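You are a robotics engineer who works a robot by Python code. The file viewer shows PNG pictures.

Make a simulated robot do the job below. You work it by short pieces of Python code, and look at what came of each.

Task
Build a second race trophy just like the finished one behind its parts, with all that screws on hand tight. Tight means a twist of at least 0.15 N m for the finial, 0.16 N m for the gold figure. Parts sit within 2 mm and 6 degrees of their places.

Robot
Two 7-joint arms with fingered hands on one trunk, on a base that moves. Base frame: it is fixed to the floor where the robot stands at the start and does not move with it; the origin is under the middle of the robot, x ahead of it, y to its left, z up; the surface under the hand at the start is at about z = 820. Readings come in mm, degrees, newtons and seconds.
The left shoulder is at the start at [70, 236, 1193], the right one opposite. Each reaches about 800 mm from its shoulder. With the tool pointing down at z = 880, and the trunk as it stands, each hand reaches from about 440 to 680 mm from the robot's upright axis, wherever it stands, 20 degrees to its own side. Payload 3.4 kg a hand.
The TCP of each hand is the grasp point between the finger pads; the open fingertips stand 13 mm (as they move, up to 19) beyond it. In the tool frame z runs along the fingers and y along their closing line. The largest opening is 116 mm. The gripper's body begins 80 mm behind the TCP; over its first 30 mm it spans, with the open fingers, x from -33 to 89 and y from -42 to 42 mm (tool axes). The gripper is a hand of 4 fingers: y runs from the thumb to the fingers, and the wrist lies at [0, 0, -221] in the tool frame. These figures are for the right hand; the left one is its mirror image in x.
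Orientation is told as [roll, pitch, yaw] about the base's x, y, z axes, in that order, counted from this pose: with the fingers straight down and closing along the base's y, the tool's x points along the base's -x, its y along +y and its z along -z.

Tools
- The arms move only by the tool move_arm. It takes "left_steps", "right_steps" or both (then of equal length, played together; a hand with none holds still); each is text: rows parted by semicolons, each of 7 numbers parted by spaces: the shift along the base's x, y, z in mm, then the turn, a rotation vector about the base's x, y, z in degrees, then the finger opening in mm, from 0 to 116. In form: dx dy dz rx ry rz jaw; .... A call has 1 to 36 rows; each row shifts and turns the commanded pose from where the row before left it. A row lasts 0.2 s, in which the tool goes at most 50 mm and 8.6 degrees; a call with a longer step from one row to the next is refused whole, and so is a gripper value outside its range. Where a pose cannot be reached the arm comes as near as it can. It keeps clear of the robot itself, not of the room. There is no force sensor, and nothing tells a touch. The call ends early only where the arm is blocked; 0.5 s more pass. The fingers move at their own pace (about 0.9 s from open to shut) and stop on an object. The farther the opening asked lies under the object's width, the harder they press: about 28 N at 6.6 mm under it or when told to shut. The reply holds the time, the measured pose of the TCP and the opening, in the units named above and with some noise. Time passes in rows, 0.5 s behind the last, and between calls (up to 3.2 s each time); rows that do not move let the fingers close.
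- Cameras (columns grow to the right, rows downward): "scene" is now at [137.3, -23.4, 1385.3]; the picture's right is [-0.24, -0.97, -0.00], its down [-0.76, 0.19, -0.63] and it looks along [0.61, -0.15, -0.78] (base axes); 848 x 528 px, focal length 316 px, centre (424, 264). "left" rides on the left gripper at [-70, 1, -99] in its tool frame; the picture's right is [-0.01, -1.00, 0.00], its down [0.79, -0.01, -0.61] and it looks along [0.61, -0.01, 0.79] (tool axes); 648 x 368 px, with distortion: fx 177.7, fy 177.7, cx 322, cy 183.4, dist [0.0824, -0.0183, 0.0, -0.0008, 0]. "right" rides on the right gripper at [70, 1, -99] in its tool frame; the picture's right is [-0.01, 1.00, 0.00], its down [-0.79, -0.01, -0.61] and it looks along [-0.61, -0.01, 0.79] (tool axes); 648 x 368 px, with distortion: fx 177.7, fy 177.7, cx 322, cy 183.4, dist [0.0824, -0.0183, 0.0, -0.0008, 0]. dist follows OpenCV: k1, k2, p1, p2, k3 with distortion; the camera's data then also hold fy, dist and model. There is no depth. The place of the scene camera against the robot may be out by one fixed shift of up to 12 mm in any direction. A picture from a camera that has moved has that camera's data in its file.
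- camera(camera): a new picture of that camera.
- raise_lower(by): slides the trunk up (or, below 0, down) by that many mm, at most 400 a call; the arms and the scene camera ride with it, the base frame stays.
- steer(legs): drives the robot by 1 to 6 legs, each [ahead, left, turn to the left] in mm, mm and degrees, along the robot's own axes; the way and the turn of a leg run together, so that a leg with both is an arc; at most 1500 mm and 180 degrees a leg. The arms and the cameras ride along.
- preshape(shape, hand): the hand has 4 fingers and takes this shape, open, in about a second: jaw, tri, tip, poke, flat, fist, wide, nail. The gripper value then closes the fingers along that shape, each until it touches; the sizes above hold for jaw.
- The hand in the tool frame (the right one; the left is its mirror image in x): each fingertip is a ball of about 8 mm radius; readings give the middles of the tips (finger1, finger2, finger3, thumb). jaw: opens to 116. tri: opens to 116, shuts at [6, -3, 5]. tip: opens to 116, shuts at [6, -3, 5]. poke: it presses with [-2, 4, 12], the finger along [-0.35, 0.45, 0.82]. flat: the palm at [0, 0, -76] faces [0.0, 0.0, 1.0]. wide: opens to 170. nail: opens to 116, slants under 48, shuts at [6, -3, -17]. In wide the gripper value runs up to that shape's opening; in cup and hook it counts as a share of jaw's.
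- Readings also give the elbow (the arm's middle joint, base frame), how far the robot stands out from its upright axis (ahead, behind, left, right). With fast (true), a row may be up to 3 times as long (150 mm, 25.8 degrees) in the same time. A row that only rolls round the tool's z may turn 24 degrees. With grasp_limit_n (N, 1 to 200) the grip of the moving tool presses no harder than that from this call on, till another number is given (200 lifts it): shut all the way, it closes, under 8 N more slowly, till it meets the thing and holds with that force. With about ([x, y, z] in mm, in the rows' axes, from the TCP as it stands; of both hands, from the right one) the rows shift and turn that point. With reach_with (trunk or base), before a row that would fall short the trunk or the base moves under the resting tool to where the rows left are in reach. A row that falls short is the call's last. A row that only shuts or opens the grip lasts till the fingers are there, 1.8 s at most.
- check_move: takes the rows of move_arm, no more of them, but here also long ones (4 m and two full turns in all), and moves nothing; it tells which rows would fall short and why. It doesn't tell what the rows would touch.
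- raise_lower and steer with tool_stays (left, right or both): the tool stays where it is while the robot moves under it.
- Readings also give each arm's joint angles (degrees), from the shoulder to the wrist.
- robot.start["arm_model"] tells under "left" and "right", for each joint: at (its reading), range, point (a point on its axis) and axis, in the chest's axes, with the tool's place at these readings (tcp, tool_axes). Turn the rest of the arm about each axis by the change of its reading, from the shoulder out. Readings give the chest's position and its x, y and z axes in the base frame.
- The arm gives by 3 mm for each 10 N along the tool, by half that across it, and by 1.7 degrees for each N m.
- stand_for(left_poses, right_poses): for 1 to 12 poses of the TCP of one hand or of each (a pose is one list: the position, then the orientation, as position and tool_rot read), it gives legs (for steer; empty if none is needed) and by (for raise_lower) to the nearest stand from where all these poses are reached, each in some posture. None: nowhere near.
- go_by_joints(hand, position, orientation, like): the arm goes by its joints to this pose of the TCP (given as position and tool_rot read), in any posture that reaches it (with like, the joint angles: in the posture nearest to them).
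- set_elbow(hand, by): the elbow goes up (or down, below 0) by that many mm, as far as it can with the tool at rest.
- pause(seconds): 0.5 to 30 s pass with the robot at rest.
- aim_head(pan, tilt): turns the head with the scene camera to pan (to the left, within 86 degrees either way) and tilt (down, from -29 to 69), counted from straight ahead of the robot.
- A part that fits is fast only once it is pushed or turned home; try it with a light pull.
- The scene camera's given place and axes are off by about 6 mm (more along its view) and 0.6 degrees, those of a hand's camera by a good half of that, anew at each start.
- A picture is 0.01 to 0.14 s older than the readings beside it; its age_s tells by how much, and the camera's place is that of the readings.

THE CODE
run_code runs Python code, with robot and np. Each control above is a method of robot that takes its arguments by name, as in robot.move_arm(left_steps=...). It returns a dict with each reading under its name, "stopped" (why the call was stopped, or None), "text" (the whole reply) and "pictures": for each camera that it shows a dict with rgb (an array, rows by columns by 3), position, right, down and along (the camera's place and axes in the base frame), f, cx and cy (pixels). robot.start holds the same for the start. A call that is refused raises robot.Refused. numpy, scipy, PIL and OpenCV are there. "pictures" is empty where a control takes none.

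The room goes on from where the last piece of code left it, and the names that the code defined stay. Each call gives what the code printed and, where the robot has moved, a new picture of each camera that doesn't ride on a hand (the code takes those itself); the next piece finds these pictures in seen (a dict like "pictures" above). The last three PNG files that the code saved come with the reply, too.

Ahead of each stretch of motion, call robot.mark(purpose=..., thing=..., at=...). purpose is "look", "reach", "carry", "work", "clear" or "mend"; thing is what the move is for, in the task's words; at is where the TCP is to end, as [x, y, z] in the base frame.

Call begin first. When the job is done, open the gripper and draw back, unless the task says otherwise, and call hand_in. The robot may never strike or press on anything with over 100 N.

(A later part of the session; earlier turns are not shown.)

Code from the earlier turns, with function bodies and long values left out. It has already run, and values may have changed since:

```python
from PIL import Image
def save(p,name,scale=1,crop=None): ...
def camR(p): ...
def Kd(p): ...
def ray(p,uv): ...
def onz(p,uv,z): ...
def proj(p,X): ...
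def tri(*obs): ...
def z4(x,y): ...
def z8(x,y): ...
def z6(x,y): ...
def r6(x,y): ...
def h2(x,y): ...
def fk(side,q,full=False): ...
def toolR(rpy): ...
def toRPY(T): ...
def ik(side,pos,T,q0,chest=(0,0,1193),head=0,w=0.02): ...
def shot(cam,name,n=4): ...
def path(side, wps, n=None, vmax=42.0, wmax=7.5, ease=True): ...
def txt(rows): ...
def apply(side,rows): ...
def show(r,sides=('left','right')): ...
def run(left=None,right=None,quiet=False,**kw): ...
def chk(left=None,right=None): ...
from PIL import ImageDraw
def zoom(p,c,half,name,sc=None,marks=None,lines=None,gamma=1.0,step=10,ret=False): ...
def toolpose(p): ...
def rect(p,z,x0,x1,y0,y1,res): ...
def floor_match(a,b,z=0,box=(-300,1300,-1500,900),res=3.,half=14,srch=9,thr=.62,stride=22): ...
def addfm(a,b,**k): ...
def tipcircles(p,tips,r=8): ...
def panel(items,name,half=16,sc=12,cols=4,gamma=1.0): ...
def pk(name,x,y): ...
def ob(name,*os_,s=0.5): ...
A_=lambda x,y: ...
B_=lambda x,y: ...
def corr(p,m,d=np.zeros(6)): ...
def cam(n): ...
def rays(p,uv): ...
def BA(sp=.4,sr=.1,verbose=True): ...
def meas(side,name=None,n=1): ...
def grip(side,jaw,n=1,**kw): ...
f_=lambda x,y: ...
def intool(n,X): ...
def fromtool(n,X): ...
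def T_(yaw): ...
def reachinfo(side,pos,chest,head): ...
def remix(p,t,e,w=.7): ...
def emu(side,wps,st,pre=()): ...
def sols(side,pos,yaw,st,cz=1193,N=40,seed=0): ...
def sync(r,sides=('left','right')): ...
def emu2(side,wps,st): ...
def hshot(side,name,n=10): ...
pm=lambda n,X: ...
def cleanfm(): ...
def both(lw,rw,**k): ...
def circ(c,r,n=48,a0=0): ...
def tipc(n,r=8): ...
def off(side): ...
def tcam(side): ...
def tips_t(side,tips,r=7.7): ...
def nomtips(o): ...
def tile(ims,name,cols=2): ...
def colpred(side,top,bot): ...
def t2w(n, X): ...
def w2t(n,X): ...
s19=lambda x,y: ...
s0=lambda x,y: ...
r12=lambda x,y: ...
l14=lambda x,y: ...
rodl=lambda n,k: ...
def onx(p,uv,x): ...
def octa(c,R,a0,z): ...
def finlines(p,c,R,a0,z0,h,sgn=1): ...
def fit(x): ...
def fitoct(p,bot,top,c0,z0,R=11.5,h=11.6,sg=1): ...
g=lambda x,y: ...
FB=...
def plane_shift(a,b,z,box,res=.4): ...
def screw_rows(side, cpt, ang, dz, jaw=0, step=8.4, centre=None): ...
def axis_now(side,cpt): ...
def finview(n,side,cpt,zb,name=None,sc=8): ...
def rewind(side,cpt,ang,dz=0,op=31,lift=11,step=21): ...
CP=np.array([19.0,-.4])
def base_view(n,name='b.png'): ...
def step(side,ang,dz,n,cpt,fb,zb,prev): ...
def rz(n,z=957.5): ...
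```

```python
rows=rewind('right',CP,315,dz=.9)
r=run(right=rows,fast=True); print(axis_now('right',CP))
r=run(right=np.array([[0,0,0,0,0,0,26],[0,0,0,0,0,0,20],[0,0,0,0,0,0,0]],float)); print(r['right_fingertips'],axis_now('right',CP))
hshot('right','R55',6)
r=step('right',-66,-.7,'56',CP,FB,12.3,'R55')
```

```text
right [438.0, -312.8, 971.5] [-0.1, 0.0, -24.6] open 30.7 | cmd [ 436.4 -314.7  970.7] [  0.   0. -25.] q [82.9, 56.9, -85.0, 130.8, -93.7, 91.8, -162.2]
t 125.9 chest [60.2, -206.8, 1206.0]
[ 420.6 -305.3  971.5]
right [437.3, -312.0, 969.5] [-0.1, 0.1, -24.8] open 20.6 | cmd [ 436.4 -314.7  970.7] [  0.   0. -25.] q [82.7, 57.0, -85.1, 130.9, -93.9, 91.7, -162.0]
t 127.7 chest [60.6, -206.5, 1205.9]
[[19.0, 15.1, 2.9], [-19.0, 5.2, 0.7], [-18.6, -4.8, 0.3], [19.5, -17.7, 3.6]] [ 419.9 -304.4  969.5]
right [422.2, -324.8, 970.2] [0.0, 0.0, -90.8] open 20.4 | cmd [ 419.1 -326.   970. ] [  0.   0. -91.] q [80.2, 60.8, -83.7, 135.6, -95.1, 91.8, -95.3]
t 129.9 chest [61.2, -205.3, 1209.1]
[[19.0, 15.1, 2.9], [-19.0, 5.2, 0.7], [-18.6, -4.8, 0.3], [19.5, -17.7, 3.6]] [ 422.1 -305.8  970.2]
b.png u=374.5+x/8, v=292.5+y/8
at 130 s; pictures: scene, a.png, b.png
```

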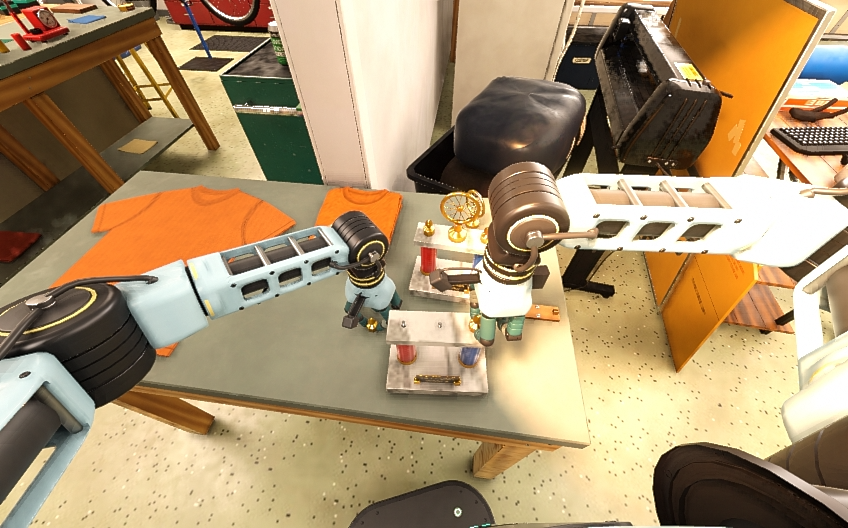

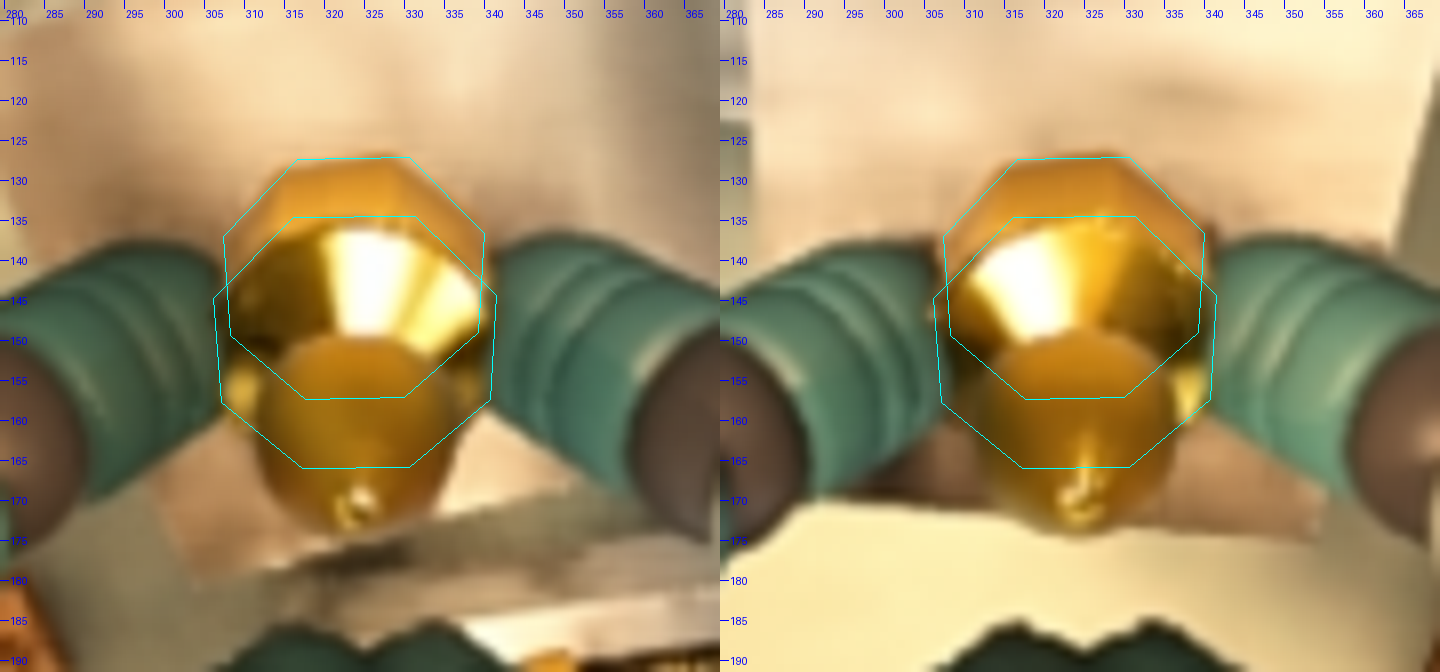

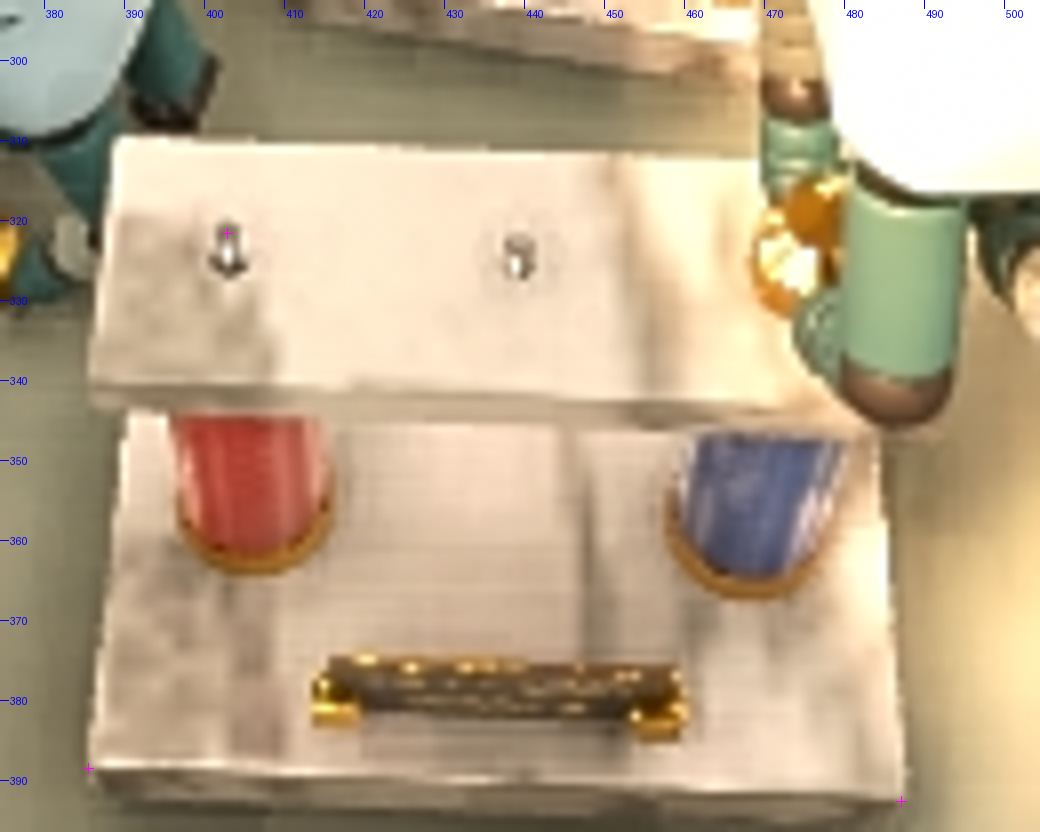

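```python
r=step('right',-66,-.4,'57',CP,FB,12.3,'R56')
```

```text
right [402.8, -312.9, 969.6] [-0.1, 0.2, -156.9] open 20.3 | cmd [ 401.7 -314.8  969.6] [   0.    0. -157.] q [80.0, 58.8, -83.1, 138.4, -94.9, 92.6, -24.4]
t 132.2 chest [61.1, -206.6, 1204.9]
[[18.9, 14.8, 3.8], [-19.0, 5.2, 0.7], [-18.6, -4.8, 0.3], [18.1, -17.4, 2.4]] [ 420.1 -305.1  969.7]
b.png u=374.5+x/8, v=292.5+y/8
at 132 s; pictures: scene, a.png, b.png
```

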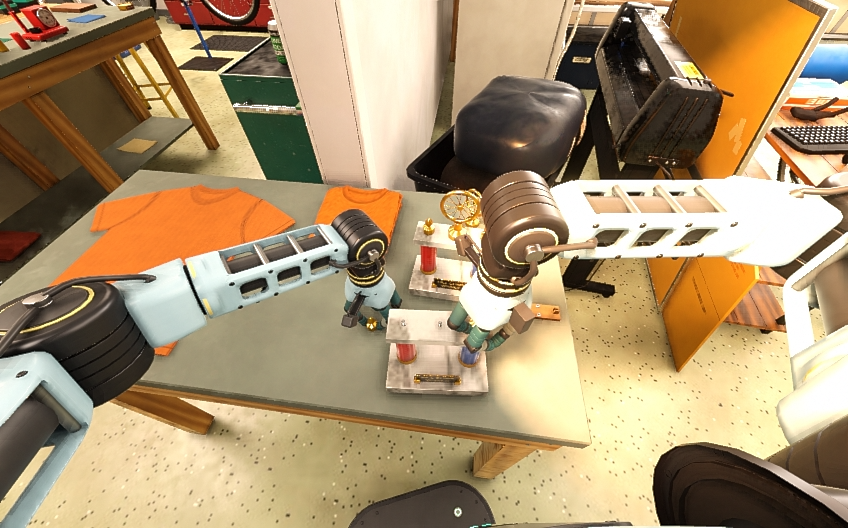

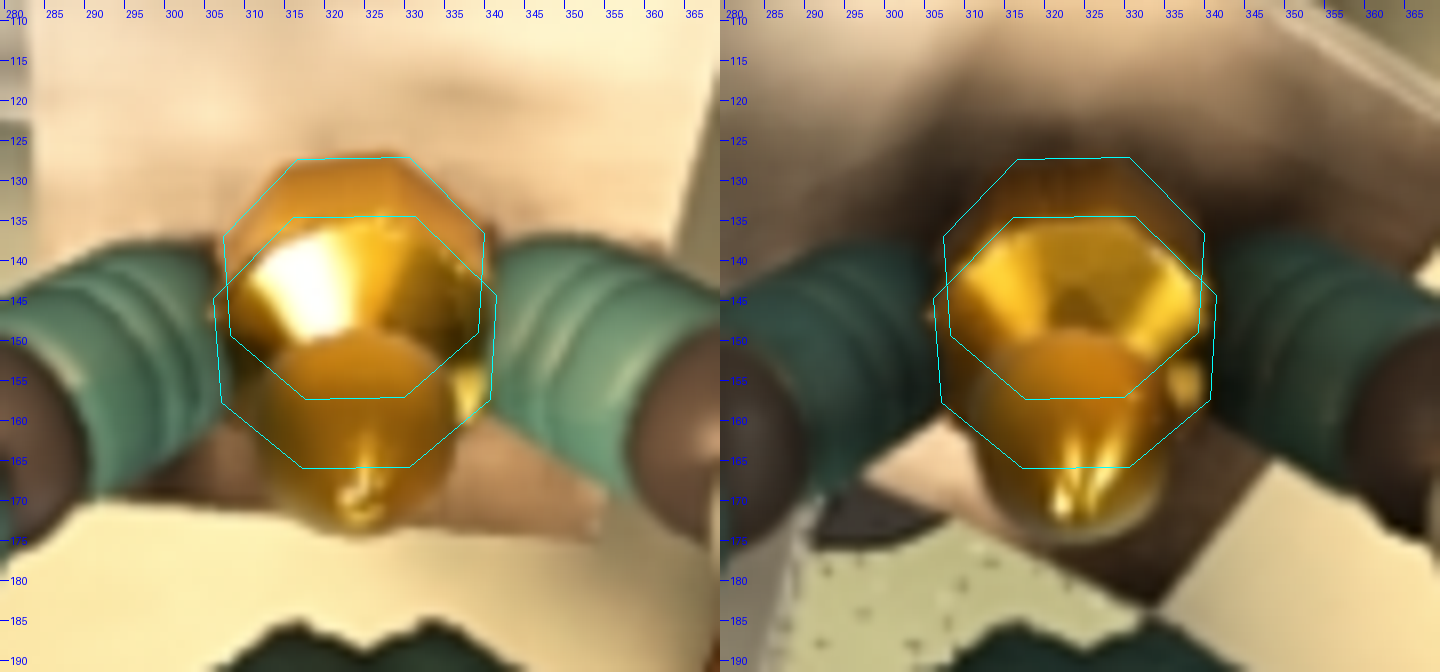

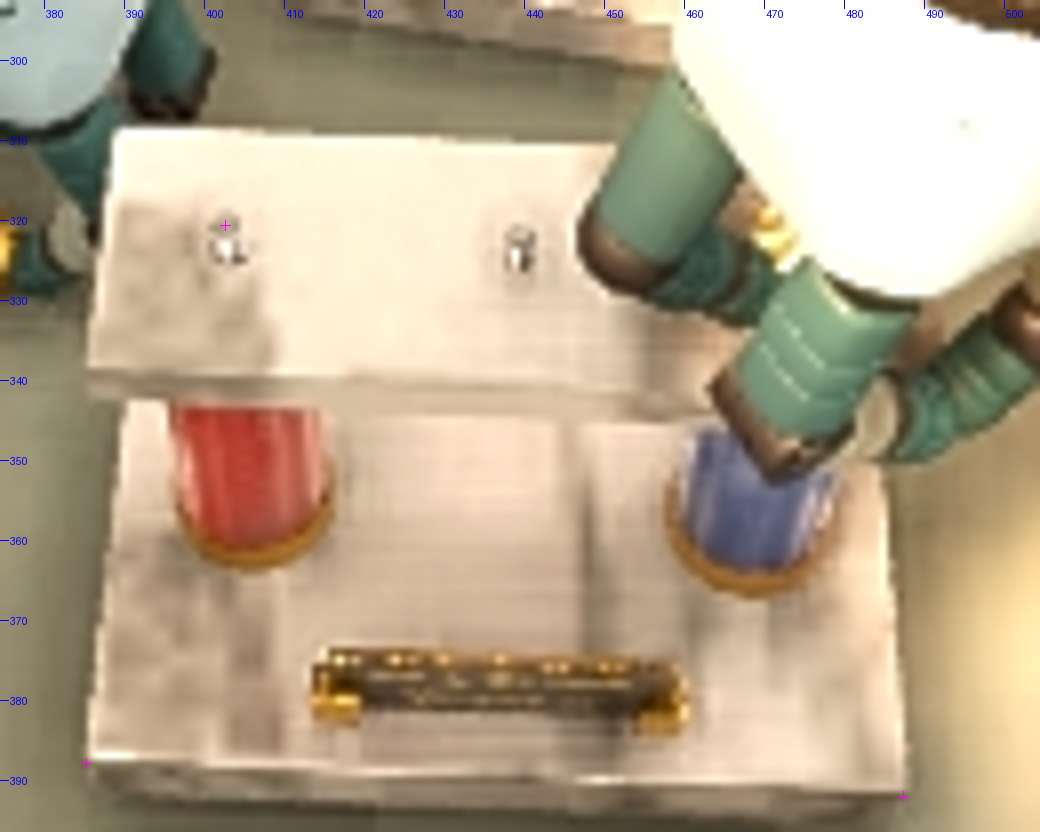

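```python
r=step('right',-60,-.3,'58',CP,FB,12.3,'R57')
```

```text
right [403.9, -294.8, 970.7] [0.0, -0.1, 143.2] open 20.3 | cmd [ 403.6 -295.9  969.3] [  0.   0. 143.] q [77.7, 53.7, -81.0, 135.9, -95.9, 94.5, 37.7]
t 134.4 chest [60.5, -205.9, 1206.6]
[[18.9, 14.8, 3.8], [-19.0, 5.2, 0.7], [-18.6, -4.8, 0.3], [18.1, -17.4, 2.4]] [ 419.4 -305.9  970.7]
b.png u=374.5+x/8, v=292.5+y/8
at 134 s; pictures: scene, a.png, b.png
```

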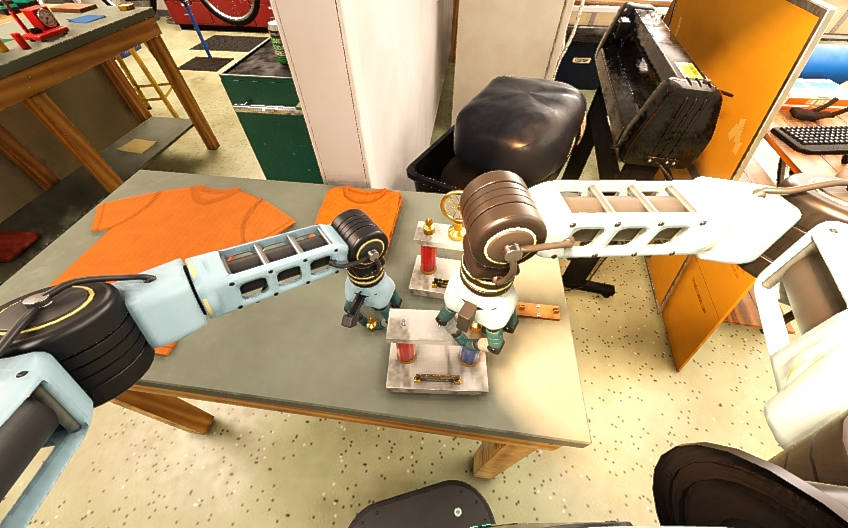

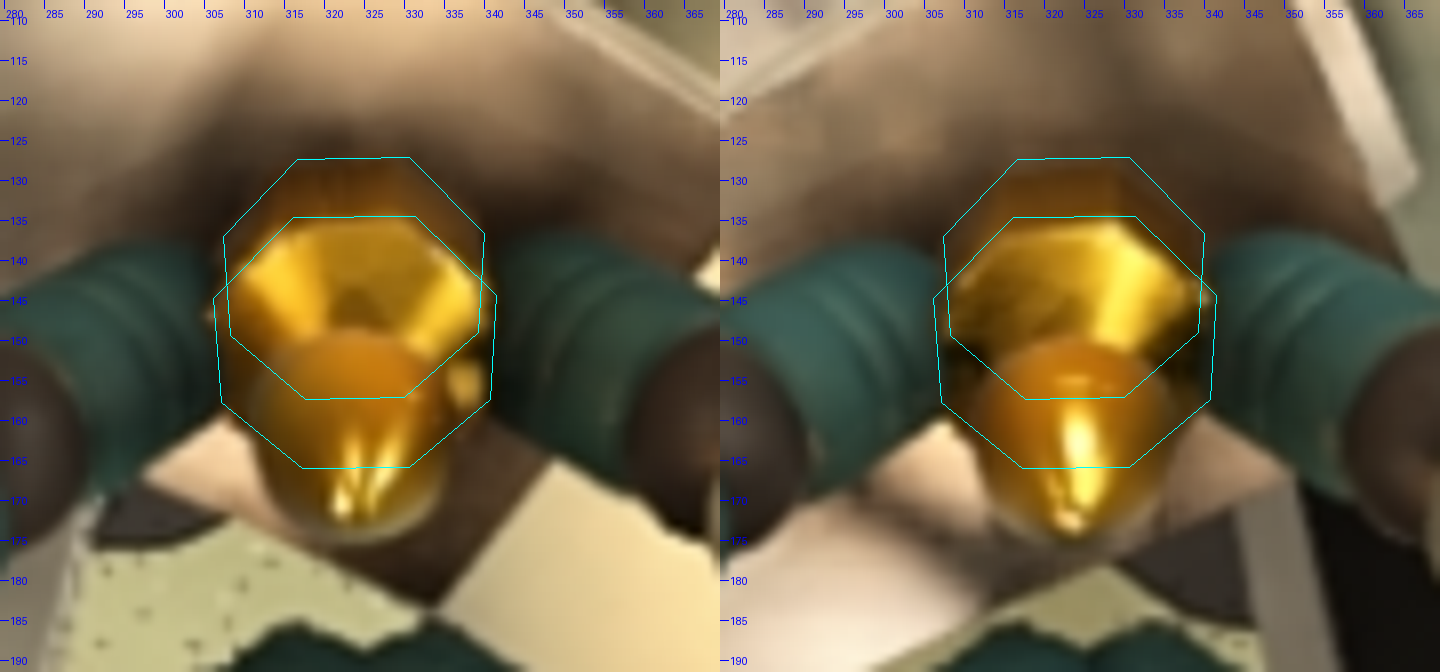

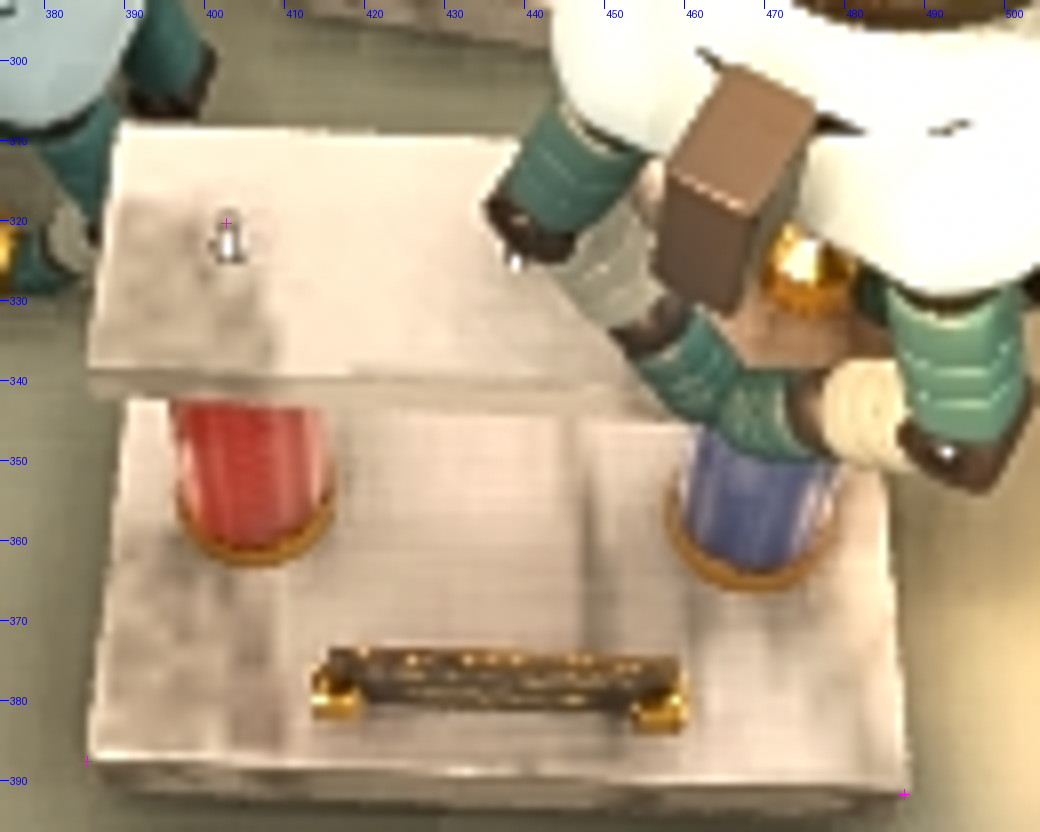

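```python
r=run(right=np.array([[0,0,1.8,0,0,0,0],[0,0,1.7,0,0,0,0]],float)); print(r['right_fingertips'])
hshot('right','R59',10); shot('scene','S59',8)
tile([finview(k,'right',FB,12.3,sc=8) for k in['R58','R59']],'a.png',2); base_view('S59')
tile([rz(n) for n in['R39','R52','R58','R59']],'c.png',2)
```

```text
right [404.3, -294.8, 971.2] [0.0, -0.3, 143.2] open 20.0 | cmd [ 403.6 -295.9  972.8] [  0.   0. 143.] q [77.7, 53.8, -80.8, 135.9, -95.6, 94.5, 37.5]
t 135.5 chest [61.1, -205.8, 1205.9]
[[18.7, 14.7, 3.1], [-19.0, 5.2, 0.7], [-18.6, -4.8, 0.3], [18.1, -17.4, 2.4]]
b.png u=374.5+x/8, v=292.5+y/8
at 135 s; pictures: scene, a.png, b.png, c.png
```

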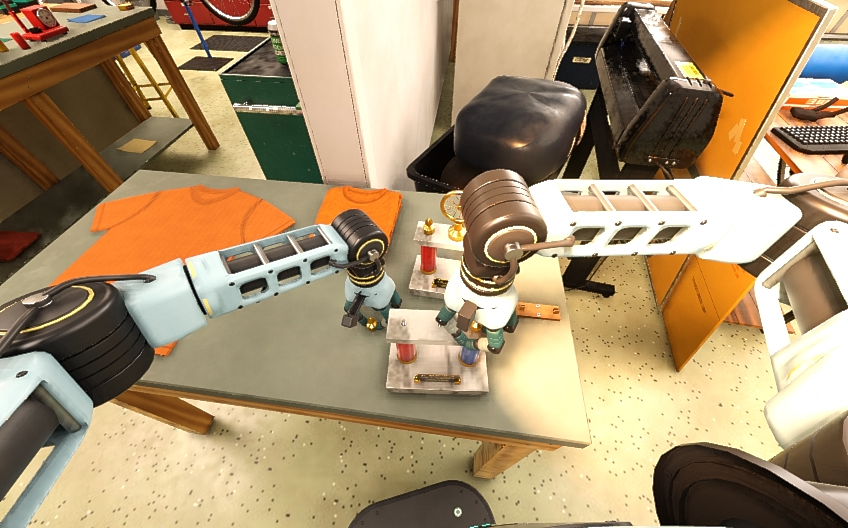

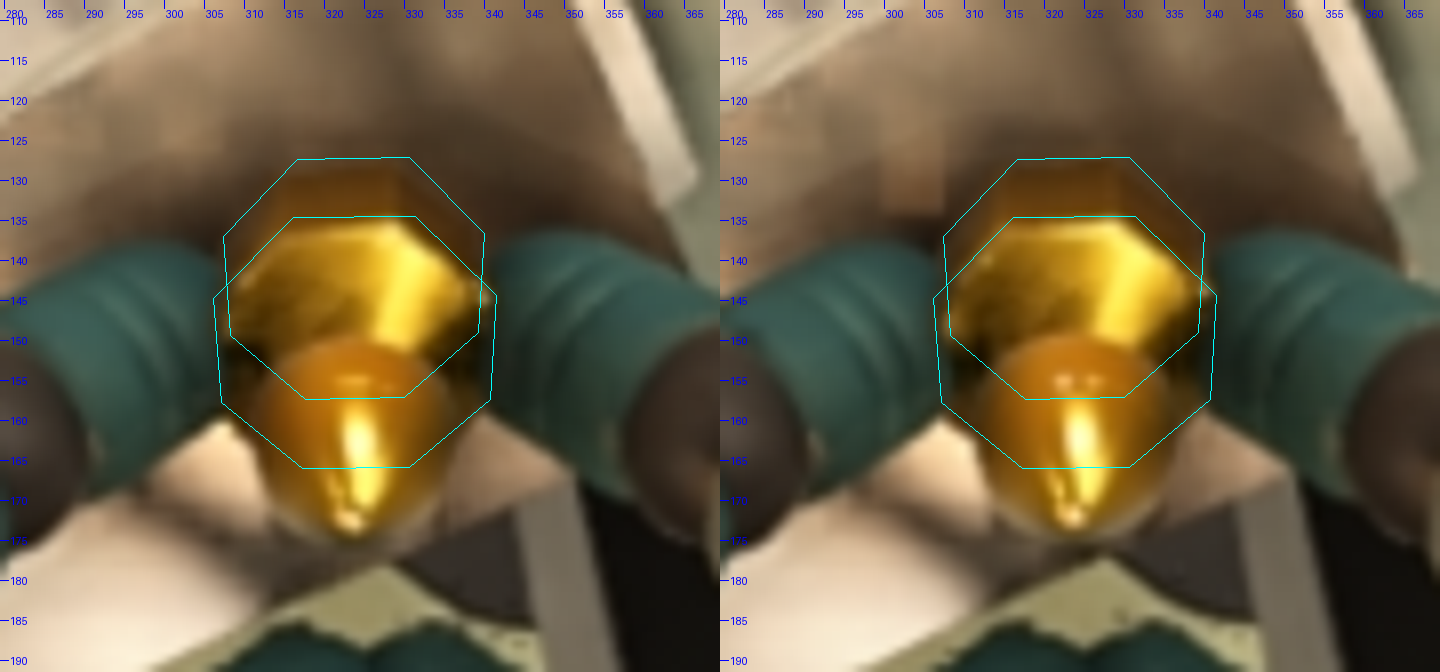

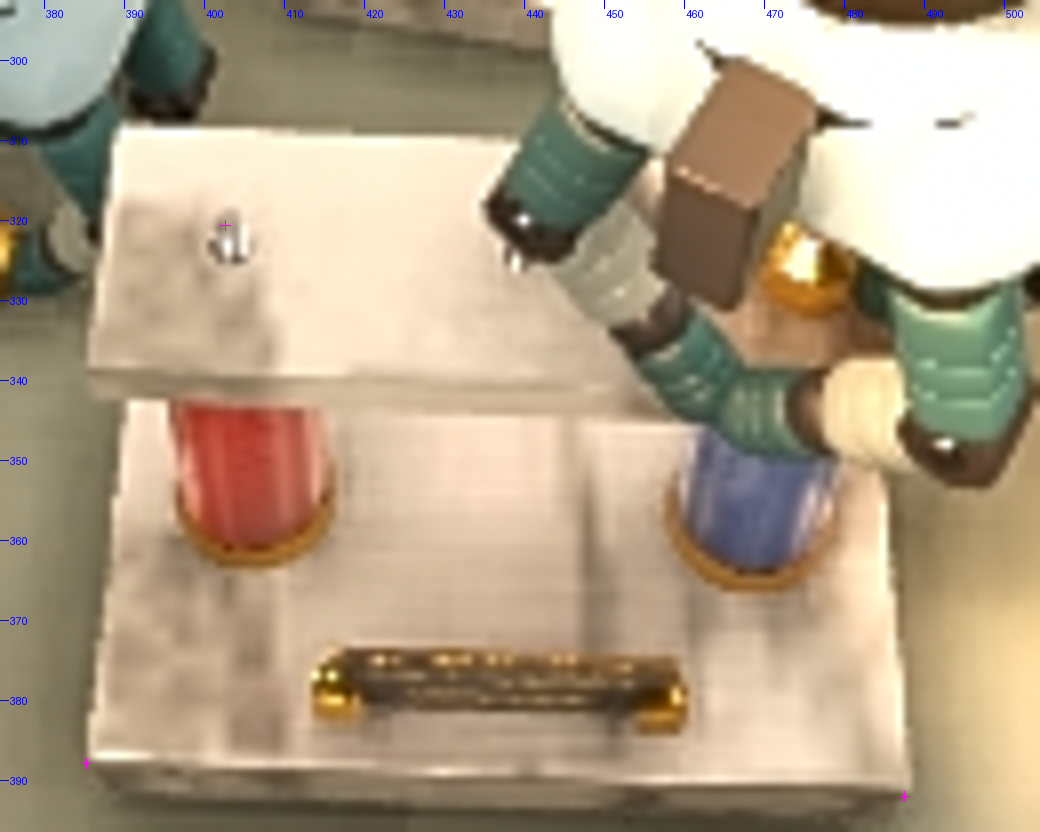

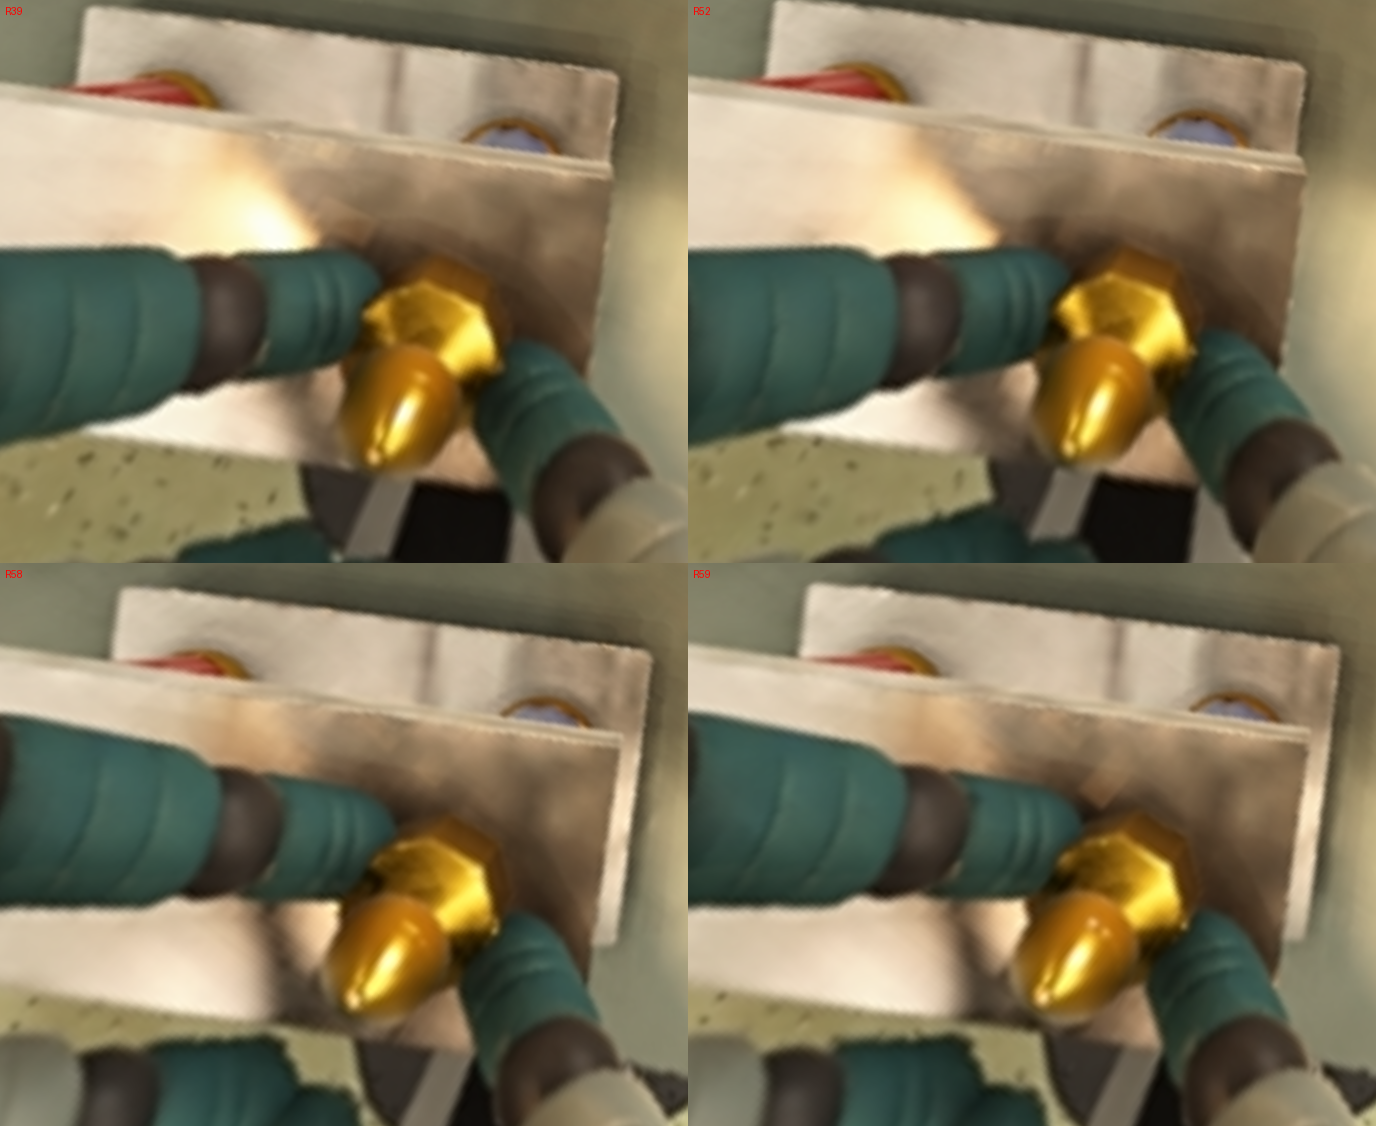

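```python
rows=screw_rows('right',CP,-62,0); rows[0,2]-=1.5; rows[1,2]-=1.3
r=run(right=rows); print(r['right_fingertips'],axis_now('right',CP))
hshot('right','R60',10); shot('scene','S60',8)
tile([finview(k,'right',FB,12.3,sc=8) for k in['R59','R60']],'a.png',2); base_view('S60')
```

```text
right [422.8, -286.2, 971.4] [-0.4, 0.0, 81.1] open 19.3 | cmd [ 421.6 -288.2  970. ] [ 0.  0. 81.] q [76.0, 51.0, -79.4, 131.5, -97.3, 95.6, 97.8]
t 137.7 chest [59.5, -206.0, 1208.6]
[[18.7, 14.7, 3.1], [-19.0, 5.2, 0.7], [-18.6, -4.8, 0.3], [18.1, -17.4, 2.4]] [ 420.3 -305.   971.4]
b.png u=374.5+x/8, v=292.5+y/8
at 138 s; pictures: scene, a.png, b.png
```

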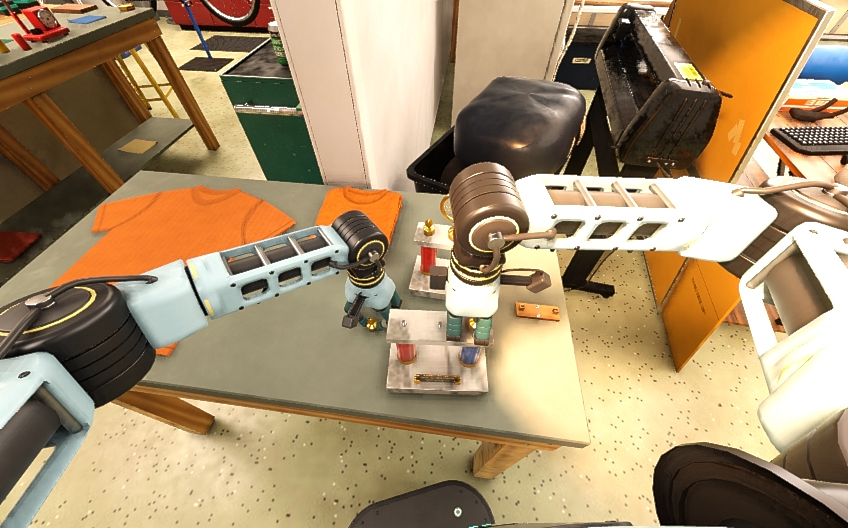

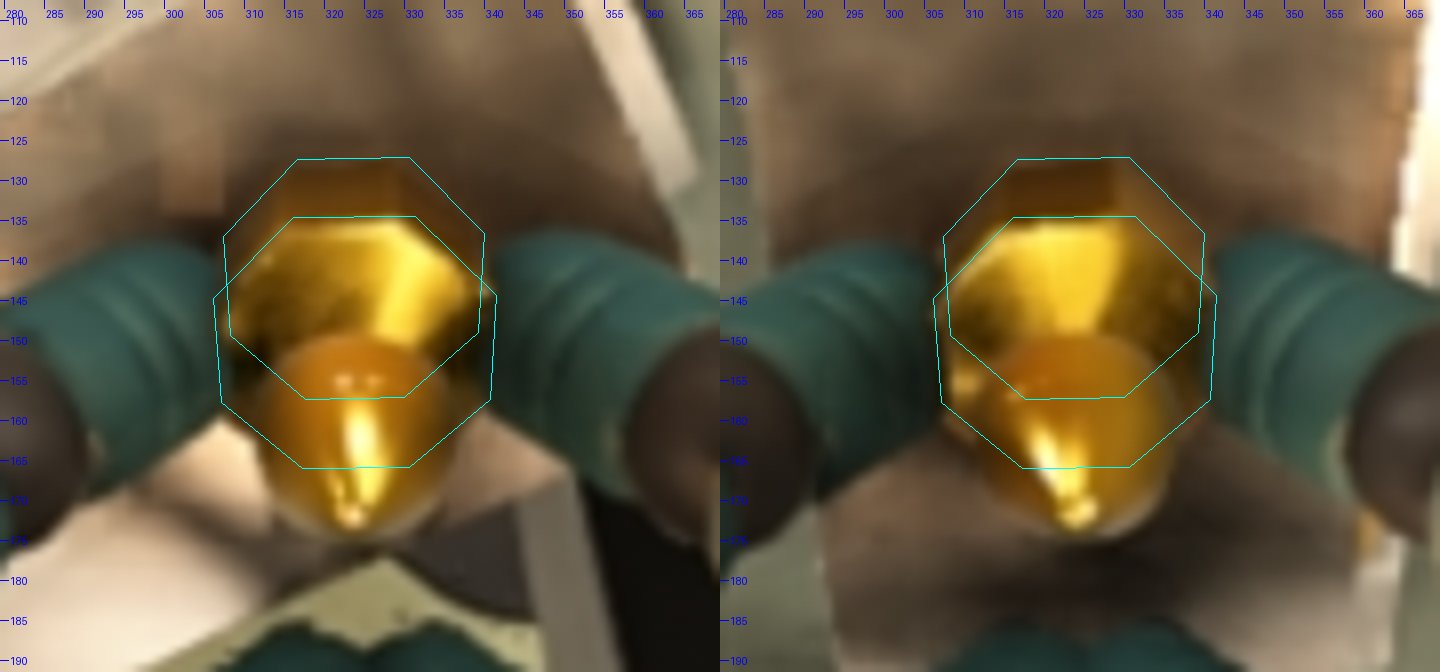

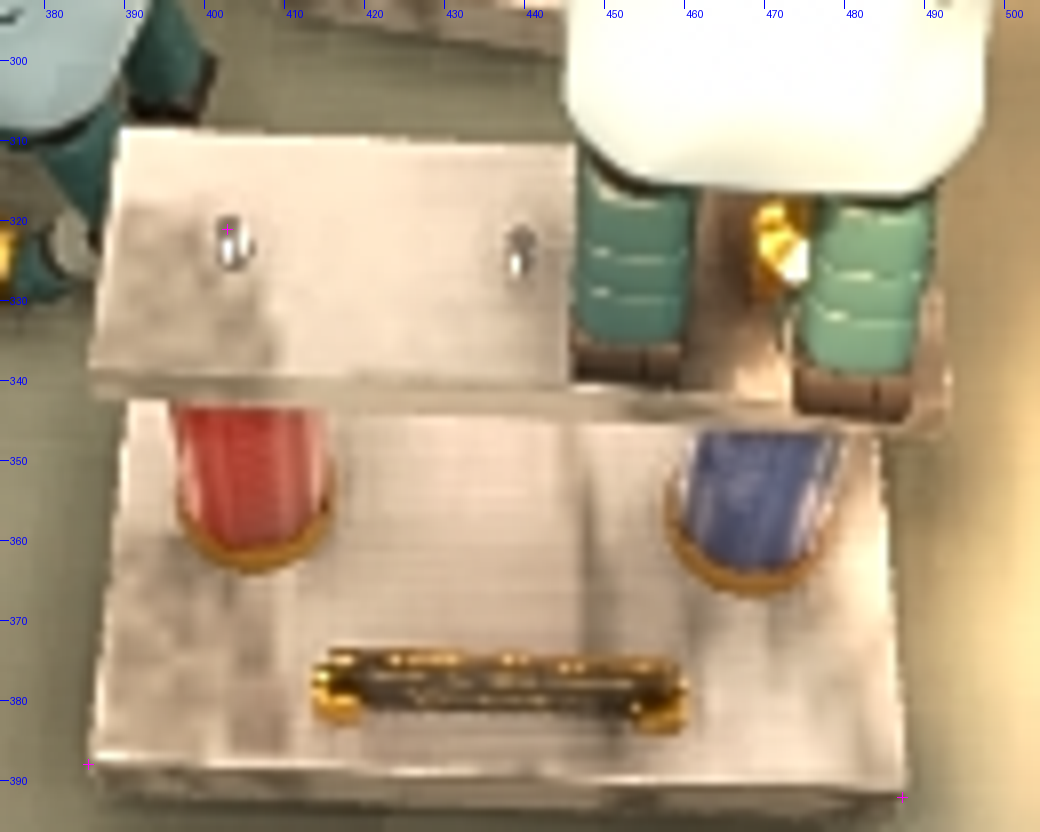

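```python
r=step('right',-68,-.3,'61',CP,FB,12.3,'R60')
```

```text
right [439.1, -300.2, 970.7] [-0.2, 0.1, 13.0] open 18.6 | cmd [ 437.5 -302.4  969.7] [ 0.  0. 13.] q [73.4, 53.1, -76.7, 129.2, -97.8, 96.4, 161.0]
t 140.2 chest [59.8, -206.7, 1211.7]
[[18.7, 14.7, 3.1], [-19.0, 5.2, 0.7], [-18.6, -4.8, 0.3], [19.0, -15.6, 2.9]] [ 420.7 -304.9  970.7]
b.png u=374.5+x/8, v=292.5+y/8
at 140 s; pictures: scene, a.png, b.png
```

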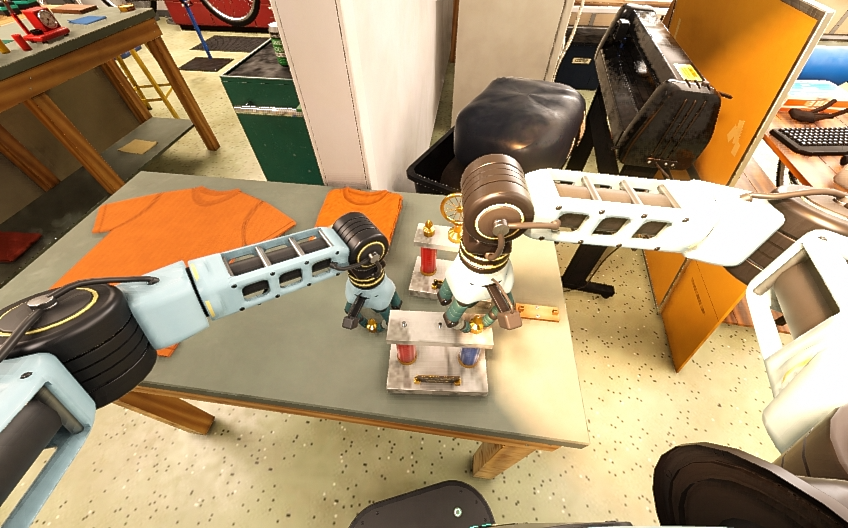

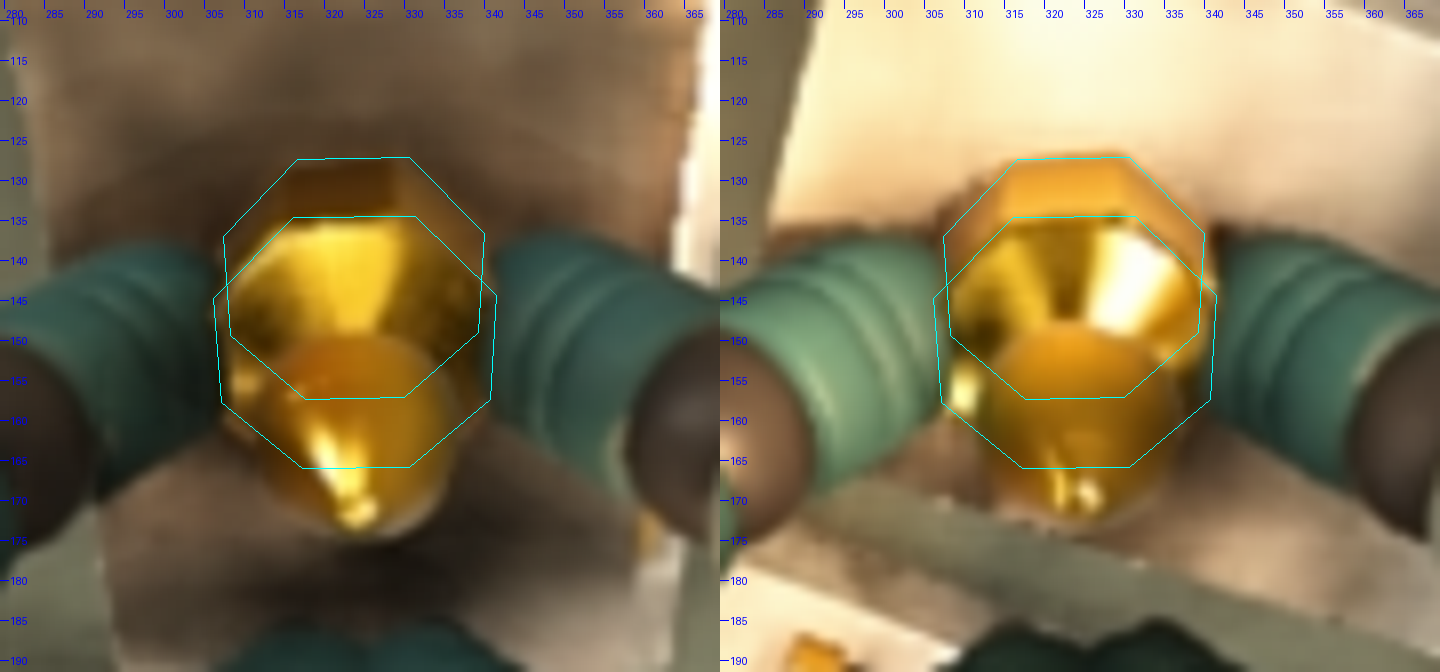

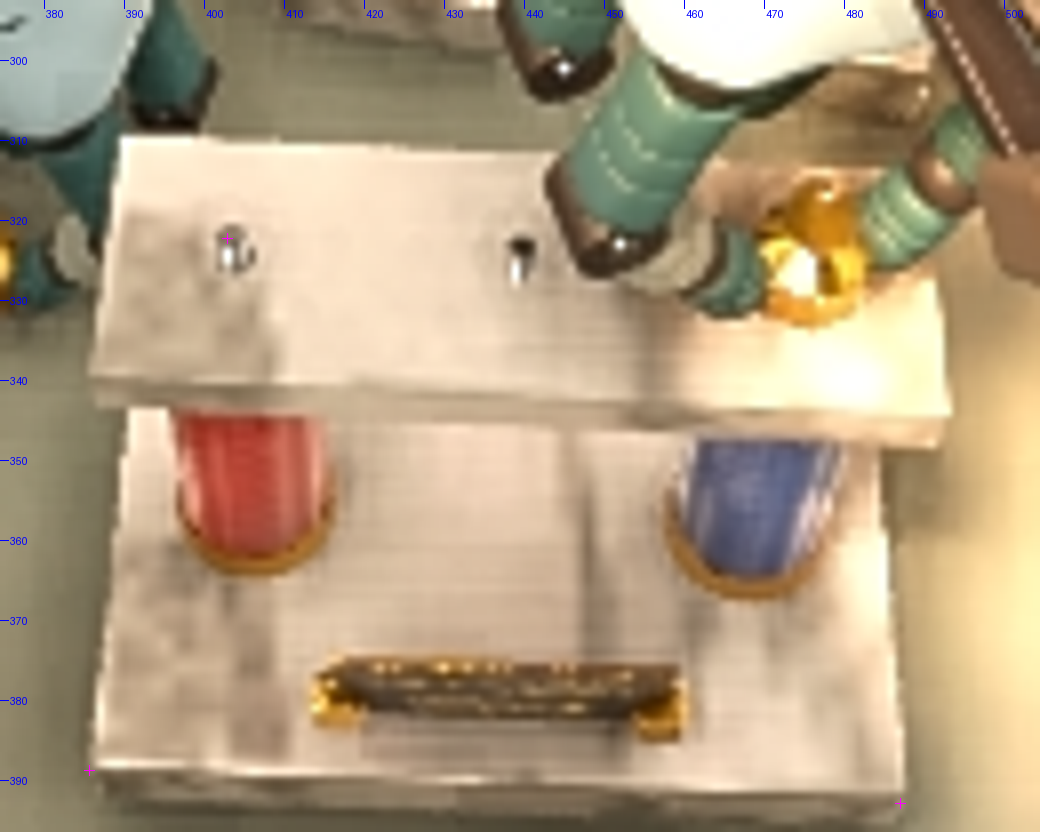

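```python
robot.mark(purpose='work',thing='finial',at=[437.5,-302.4,970.5])
rows=rewind('right',CP,315,dz=0.5)
r=run(right=rows,fast=True)
r=run(right=np.array([[0,0,0,0,0,0,26],[0,0,0,0,0,0,20],[0,0,0,0,0,0,0]],float))
print(r['right_fingertips'],axis_now('right',CP))
hshot('right','R62',10); shot('scene','S62',8)
tile([finview(k,'right',FB[:2],FB[2],sc=8) for k in['R61','R62']],'a.png',2); base_view('S62')
```

```text
right [436.3, -315.2, 971.7] [0.1, 0.0, -32.1] open 32.3 | cmd [ 435.4 -316.8  970.2] [  0.   0. -32.] q [79.0, 57.5, -82.1, 131.3, -95.6, 92.8, -155.3]
t 145.0 chest [61.1, -205.9, 1210.8]
right [436.9, -315.0, 970.1] [0.0, -0.2, -32.1] open 20.3 | cmd [ 435.4 -316.8  970.2] [  0.   0. -32.] q [79.0, 57.5, -82.1, 131.4, -95.7, 92.7, -155.2]
t 146.6 chest [61.4, -205.9, 1210.8]
[[20.3, 16.1, 3.6], [-19.4, 5.4, -0.4], [-18.7, -5.8, 0.4], [19.1, -16.4, 3.9]] [ 420.6 -305.2  970. ]
b.png u=374.5+x/8, v=292.5+y/8
at 147 s; pictures: scene, a.png, b.png
```

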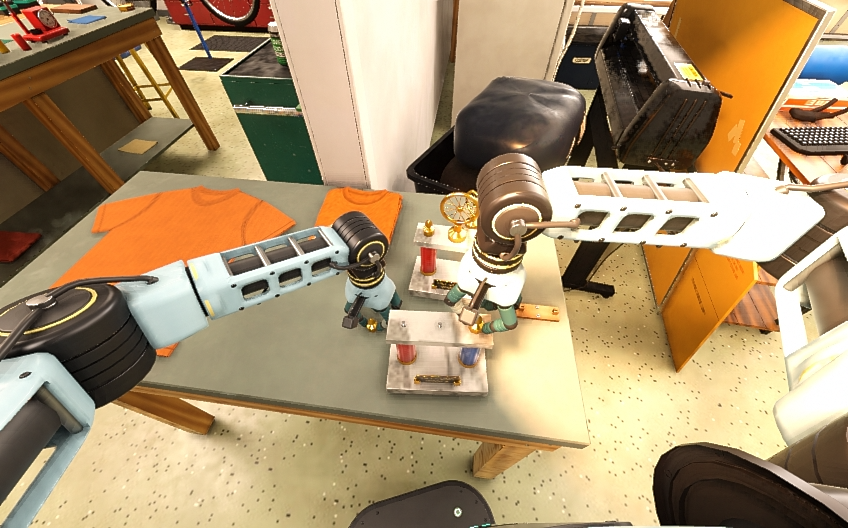

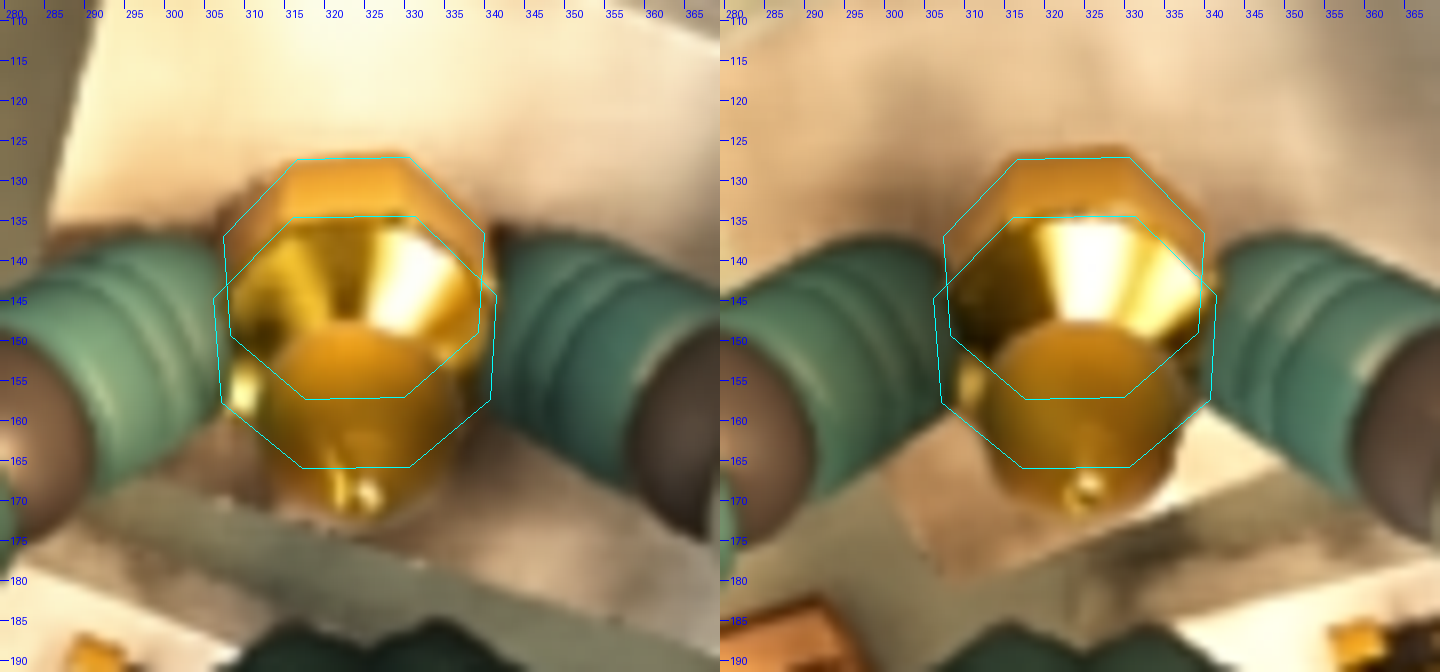

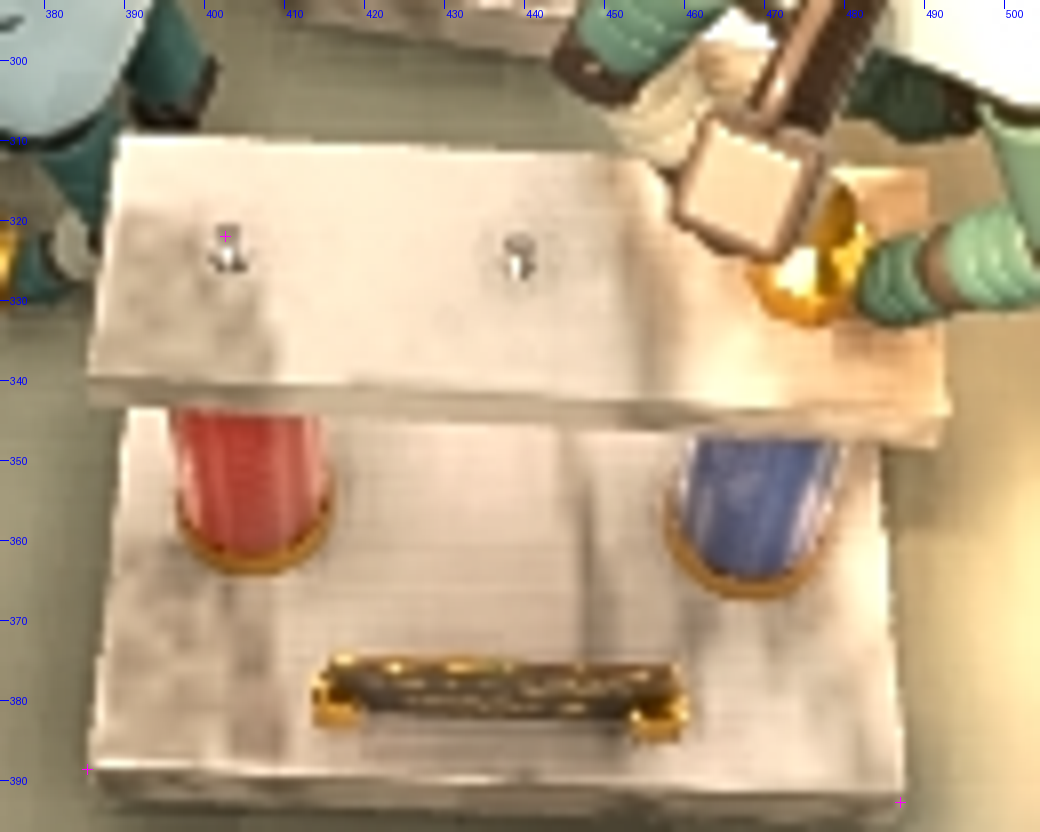

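```python
r=step('right',-65,-0.2,'63',CP,FB[:2],FB[2],'R62')
```

```text
right [419.1, -325.5, 970.4] [-0.1, -0.2, -96.7] open 20.3 | cmd [ 417.1 -325.9  970. ] [  0.   0. -97.] q [75.8, 60.4, -80.4, 135.8, -97.0, 93.2, -89.2]
t 148.8 chest [61.6, -206.1, 1215.1]
[[20.3, 16.1, 3.6], [-19.4, 5.4, -0.4], [-18.7, -5.8, 0.4], [19.1, -16.4, 3.9]] [ 420.9 -306.6  970.3]
b.png u=374.5+x/8, v=292.5+y/8
at 149 s; pictures: scene, a.png, b.png
```

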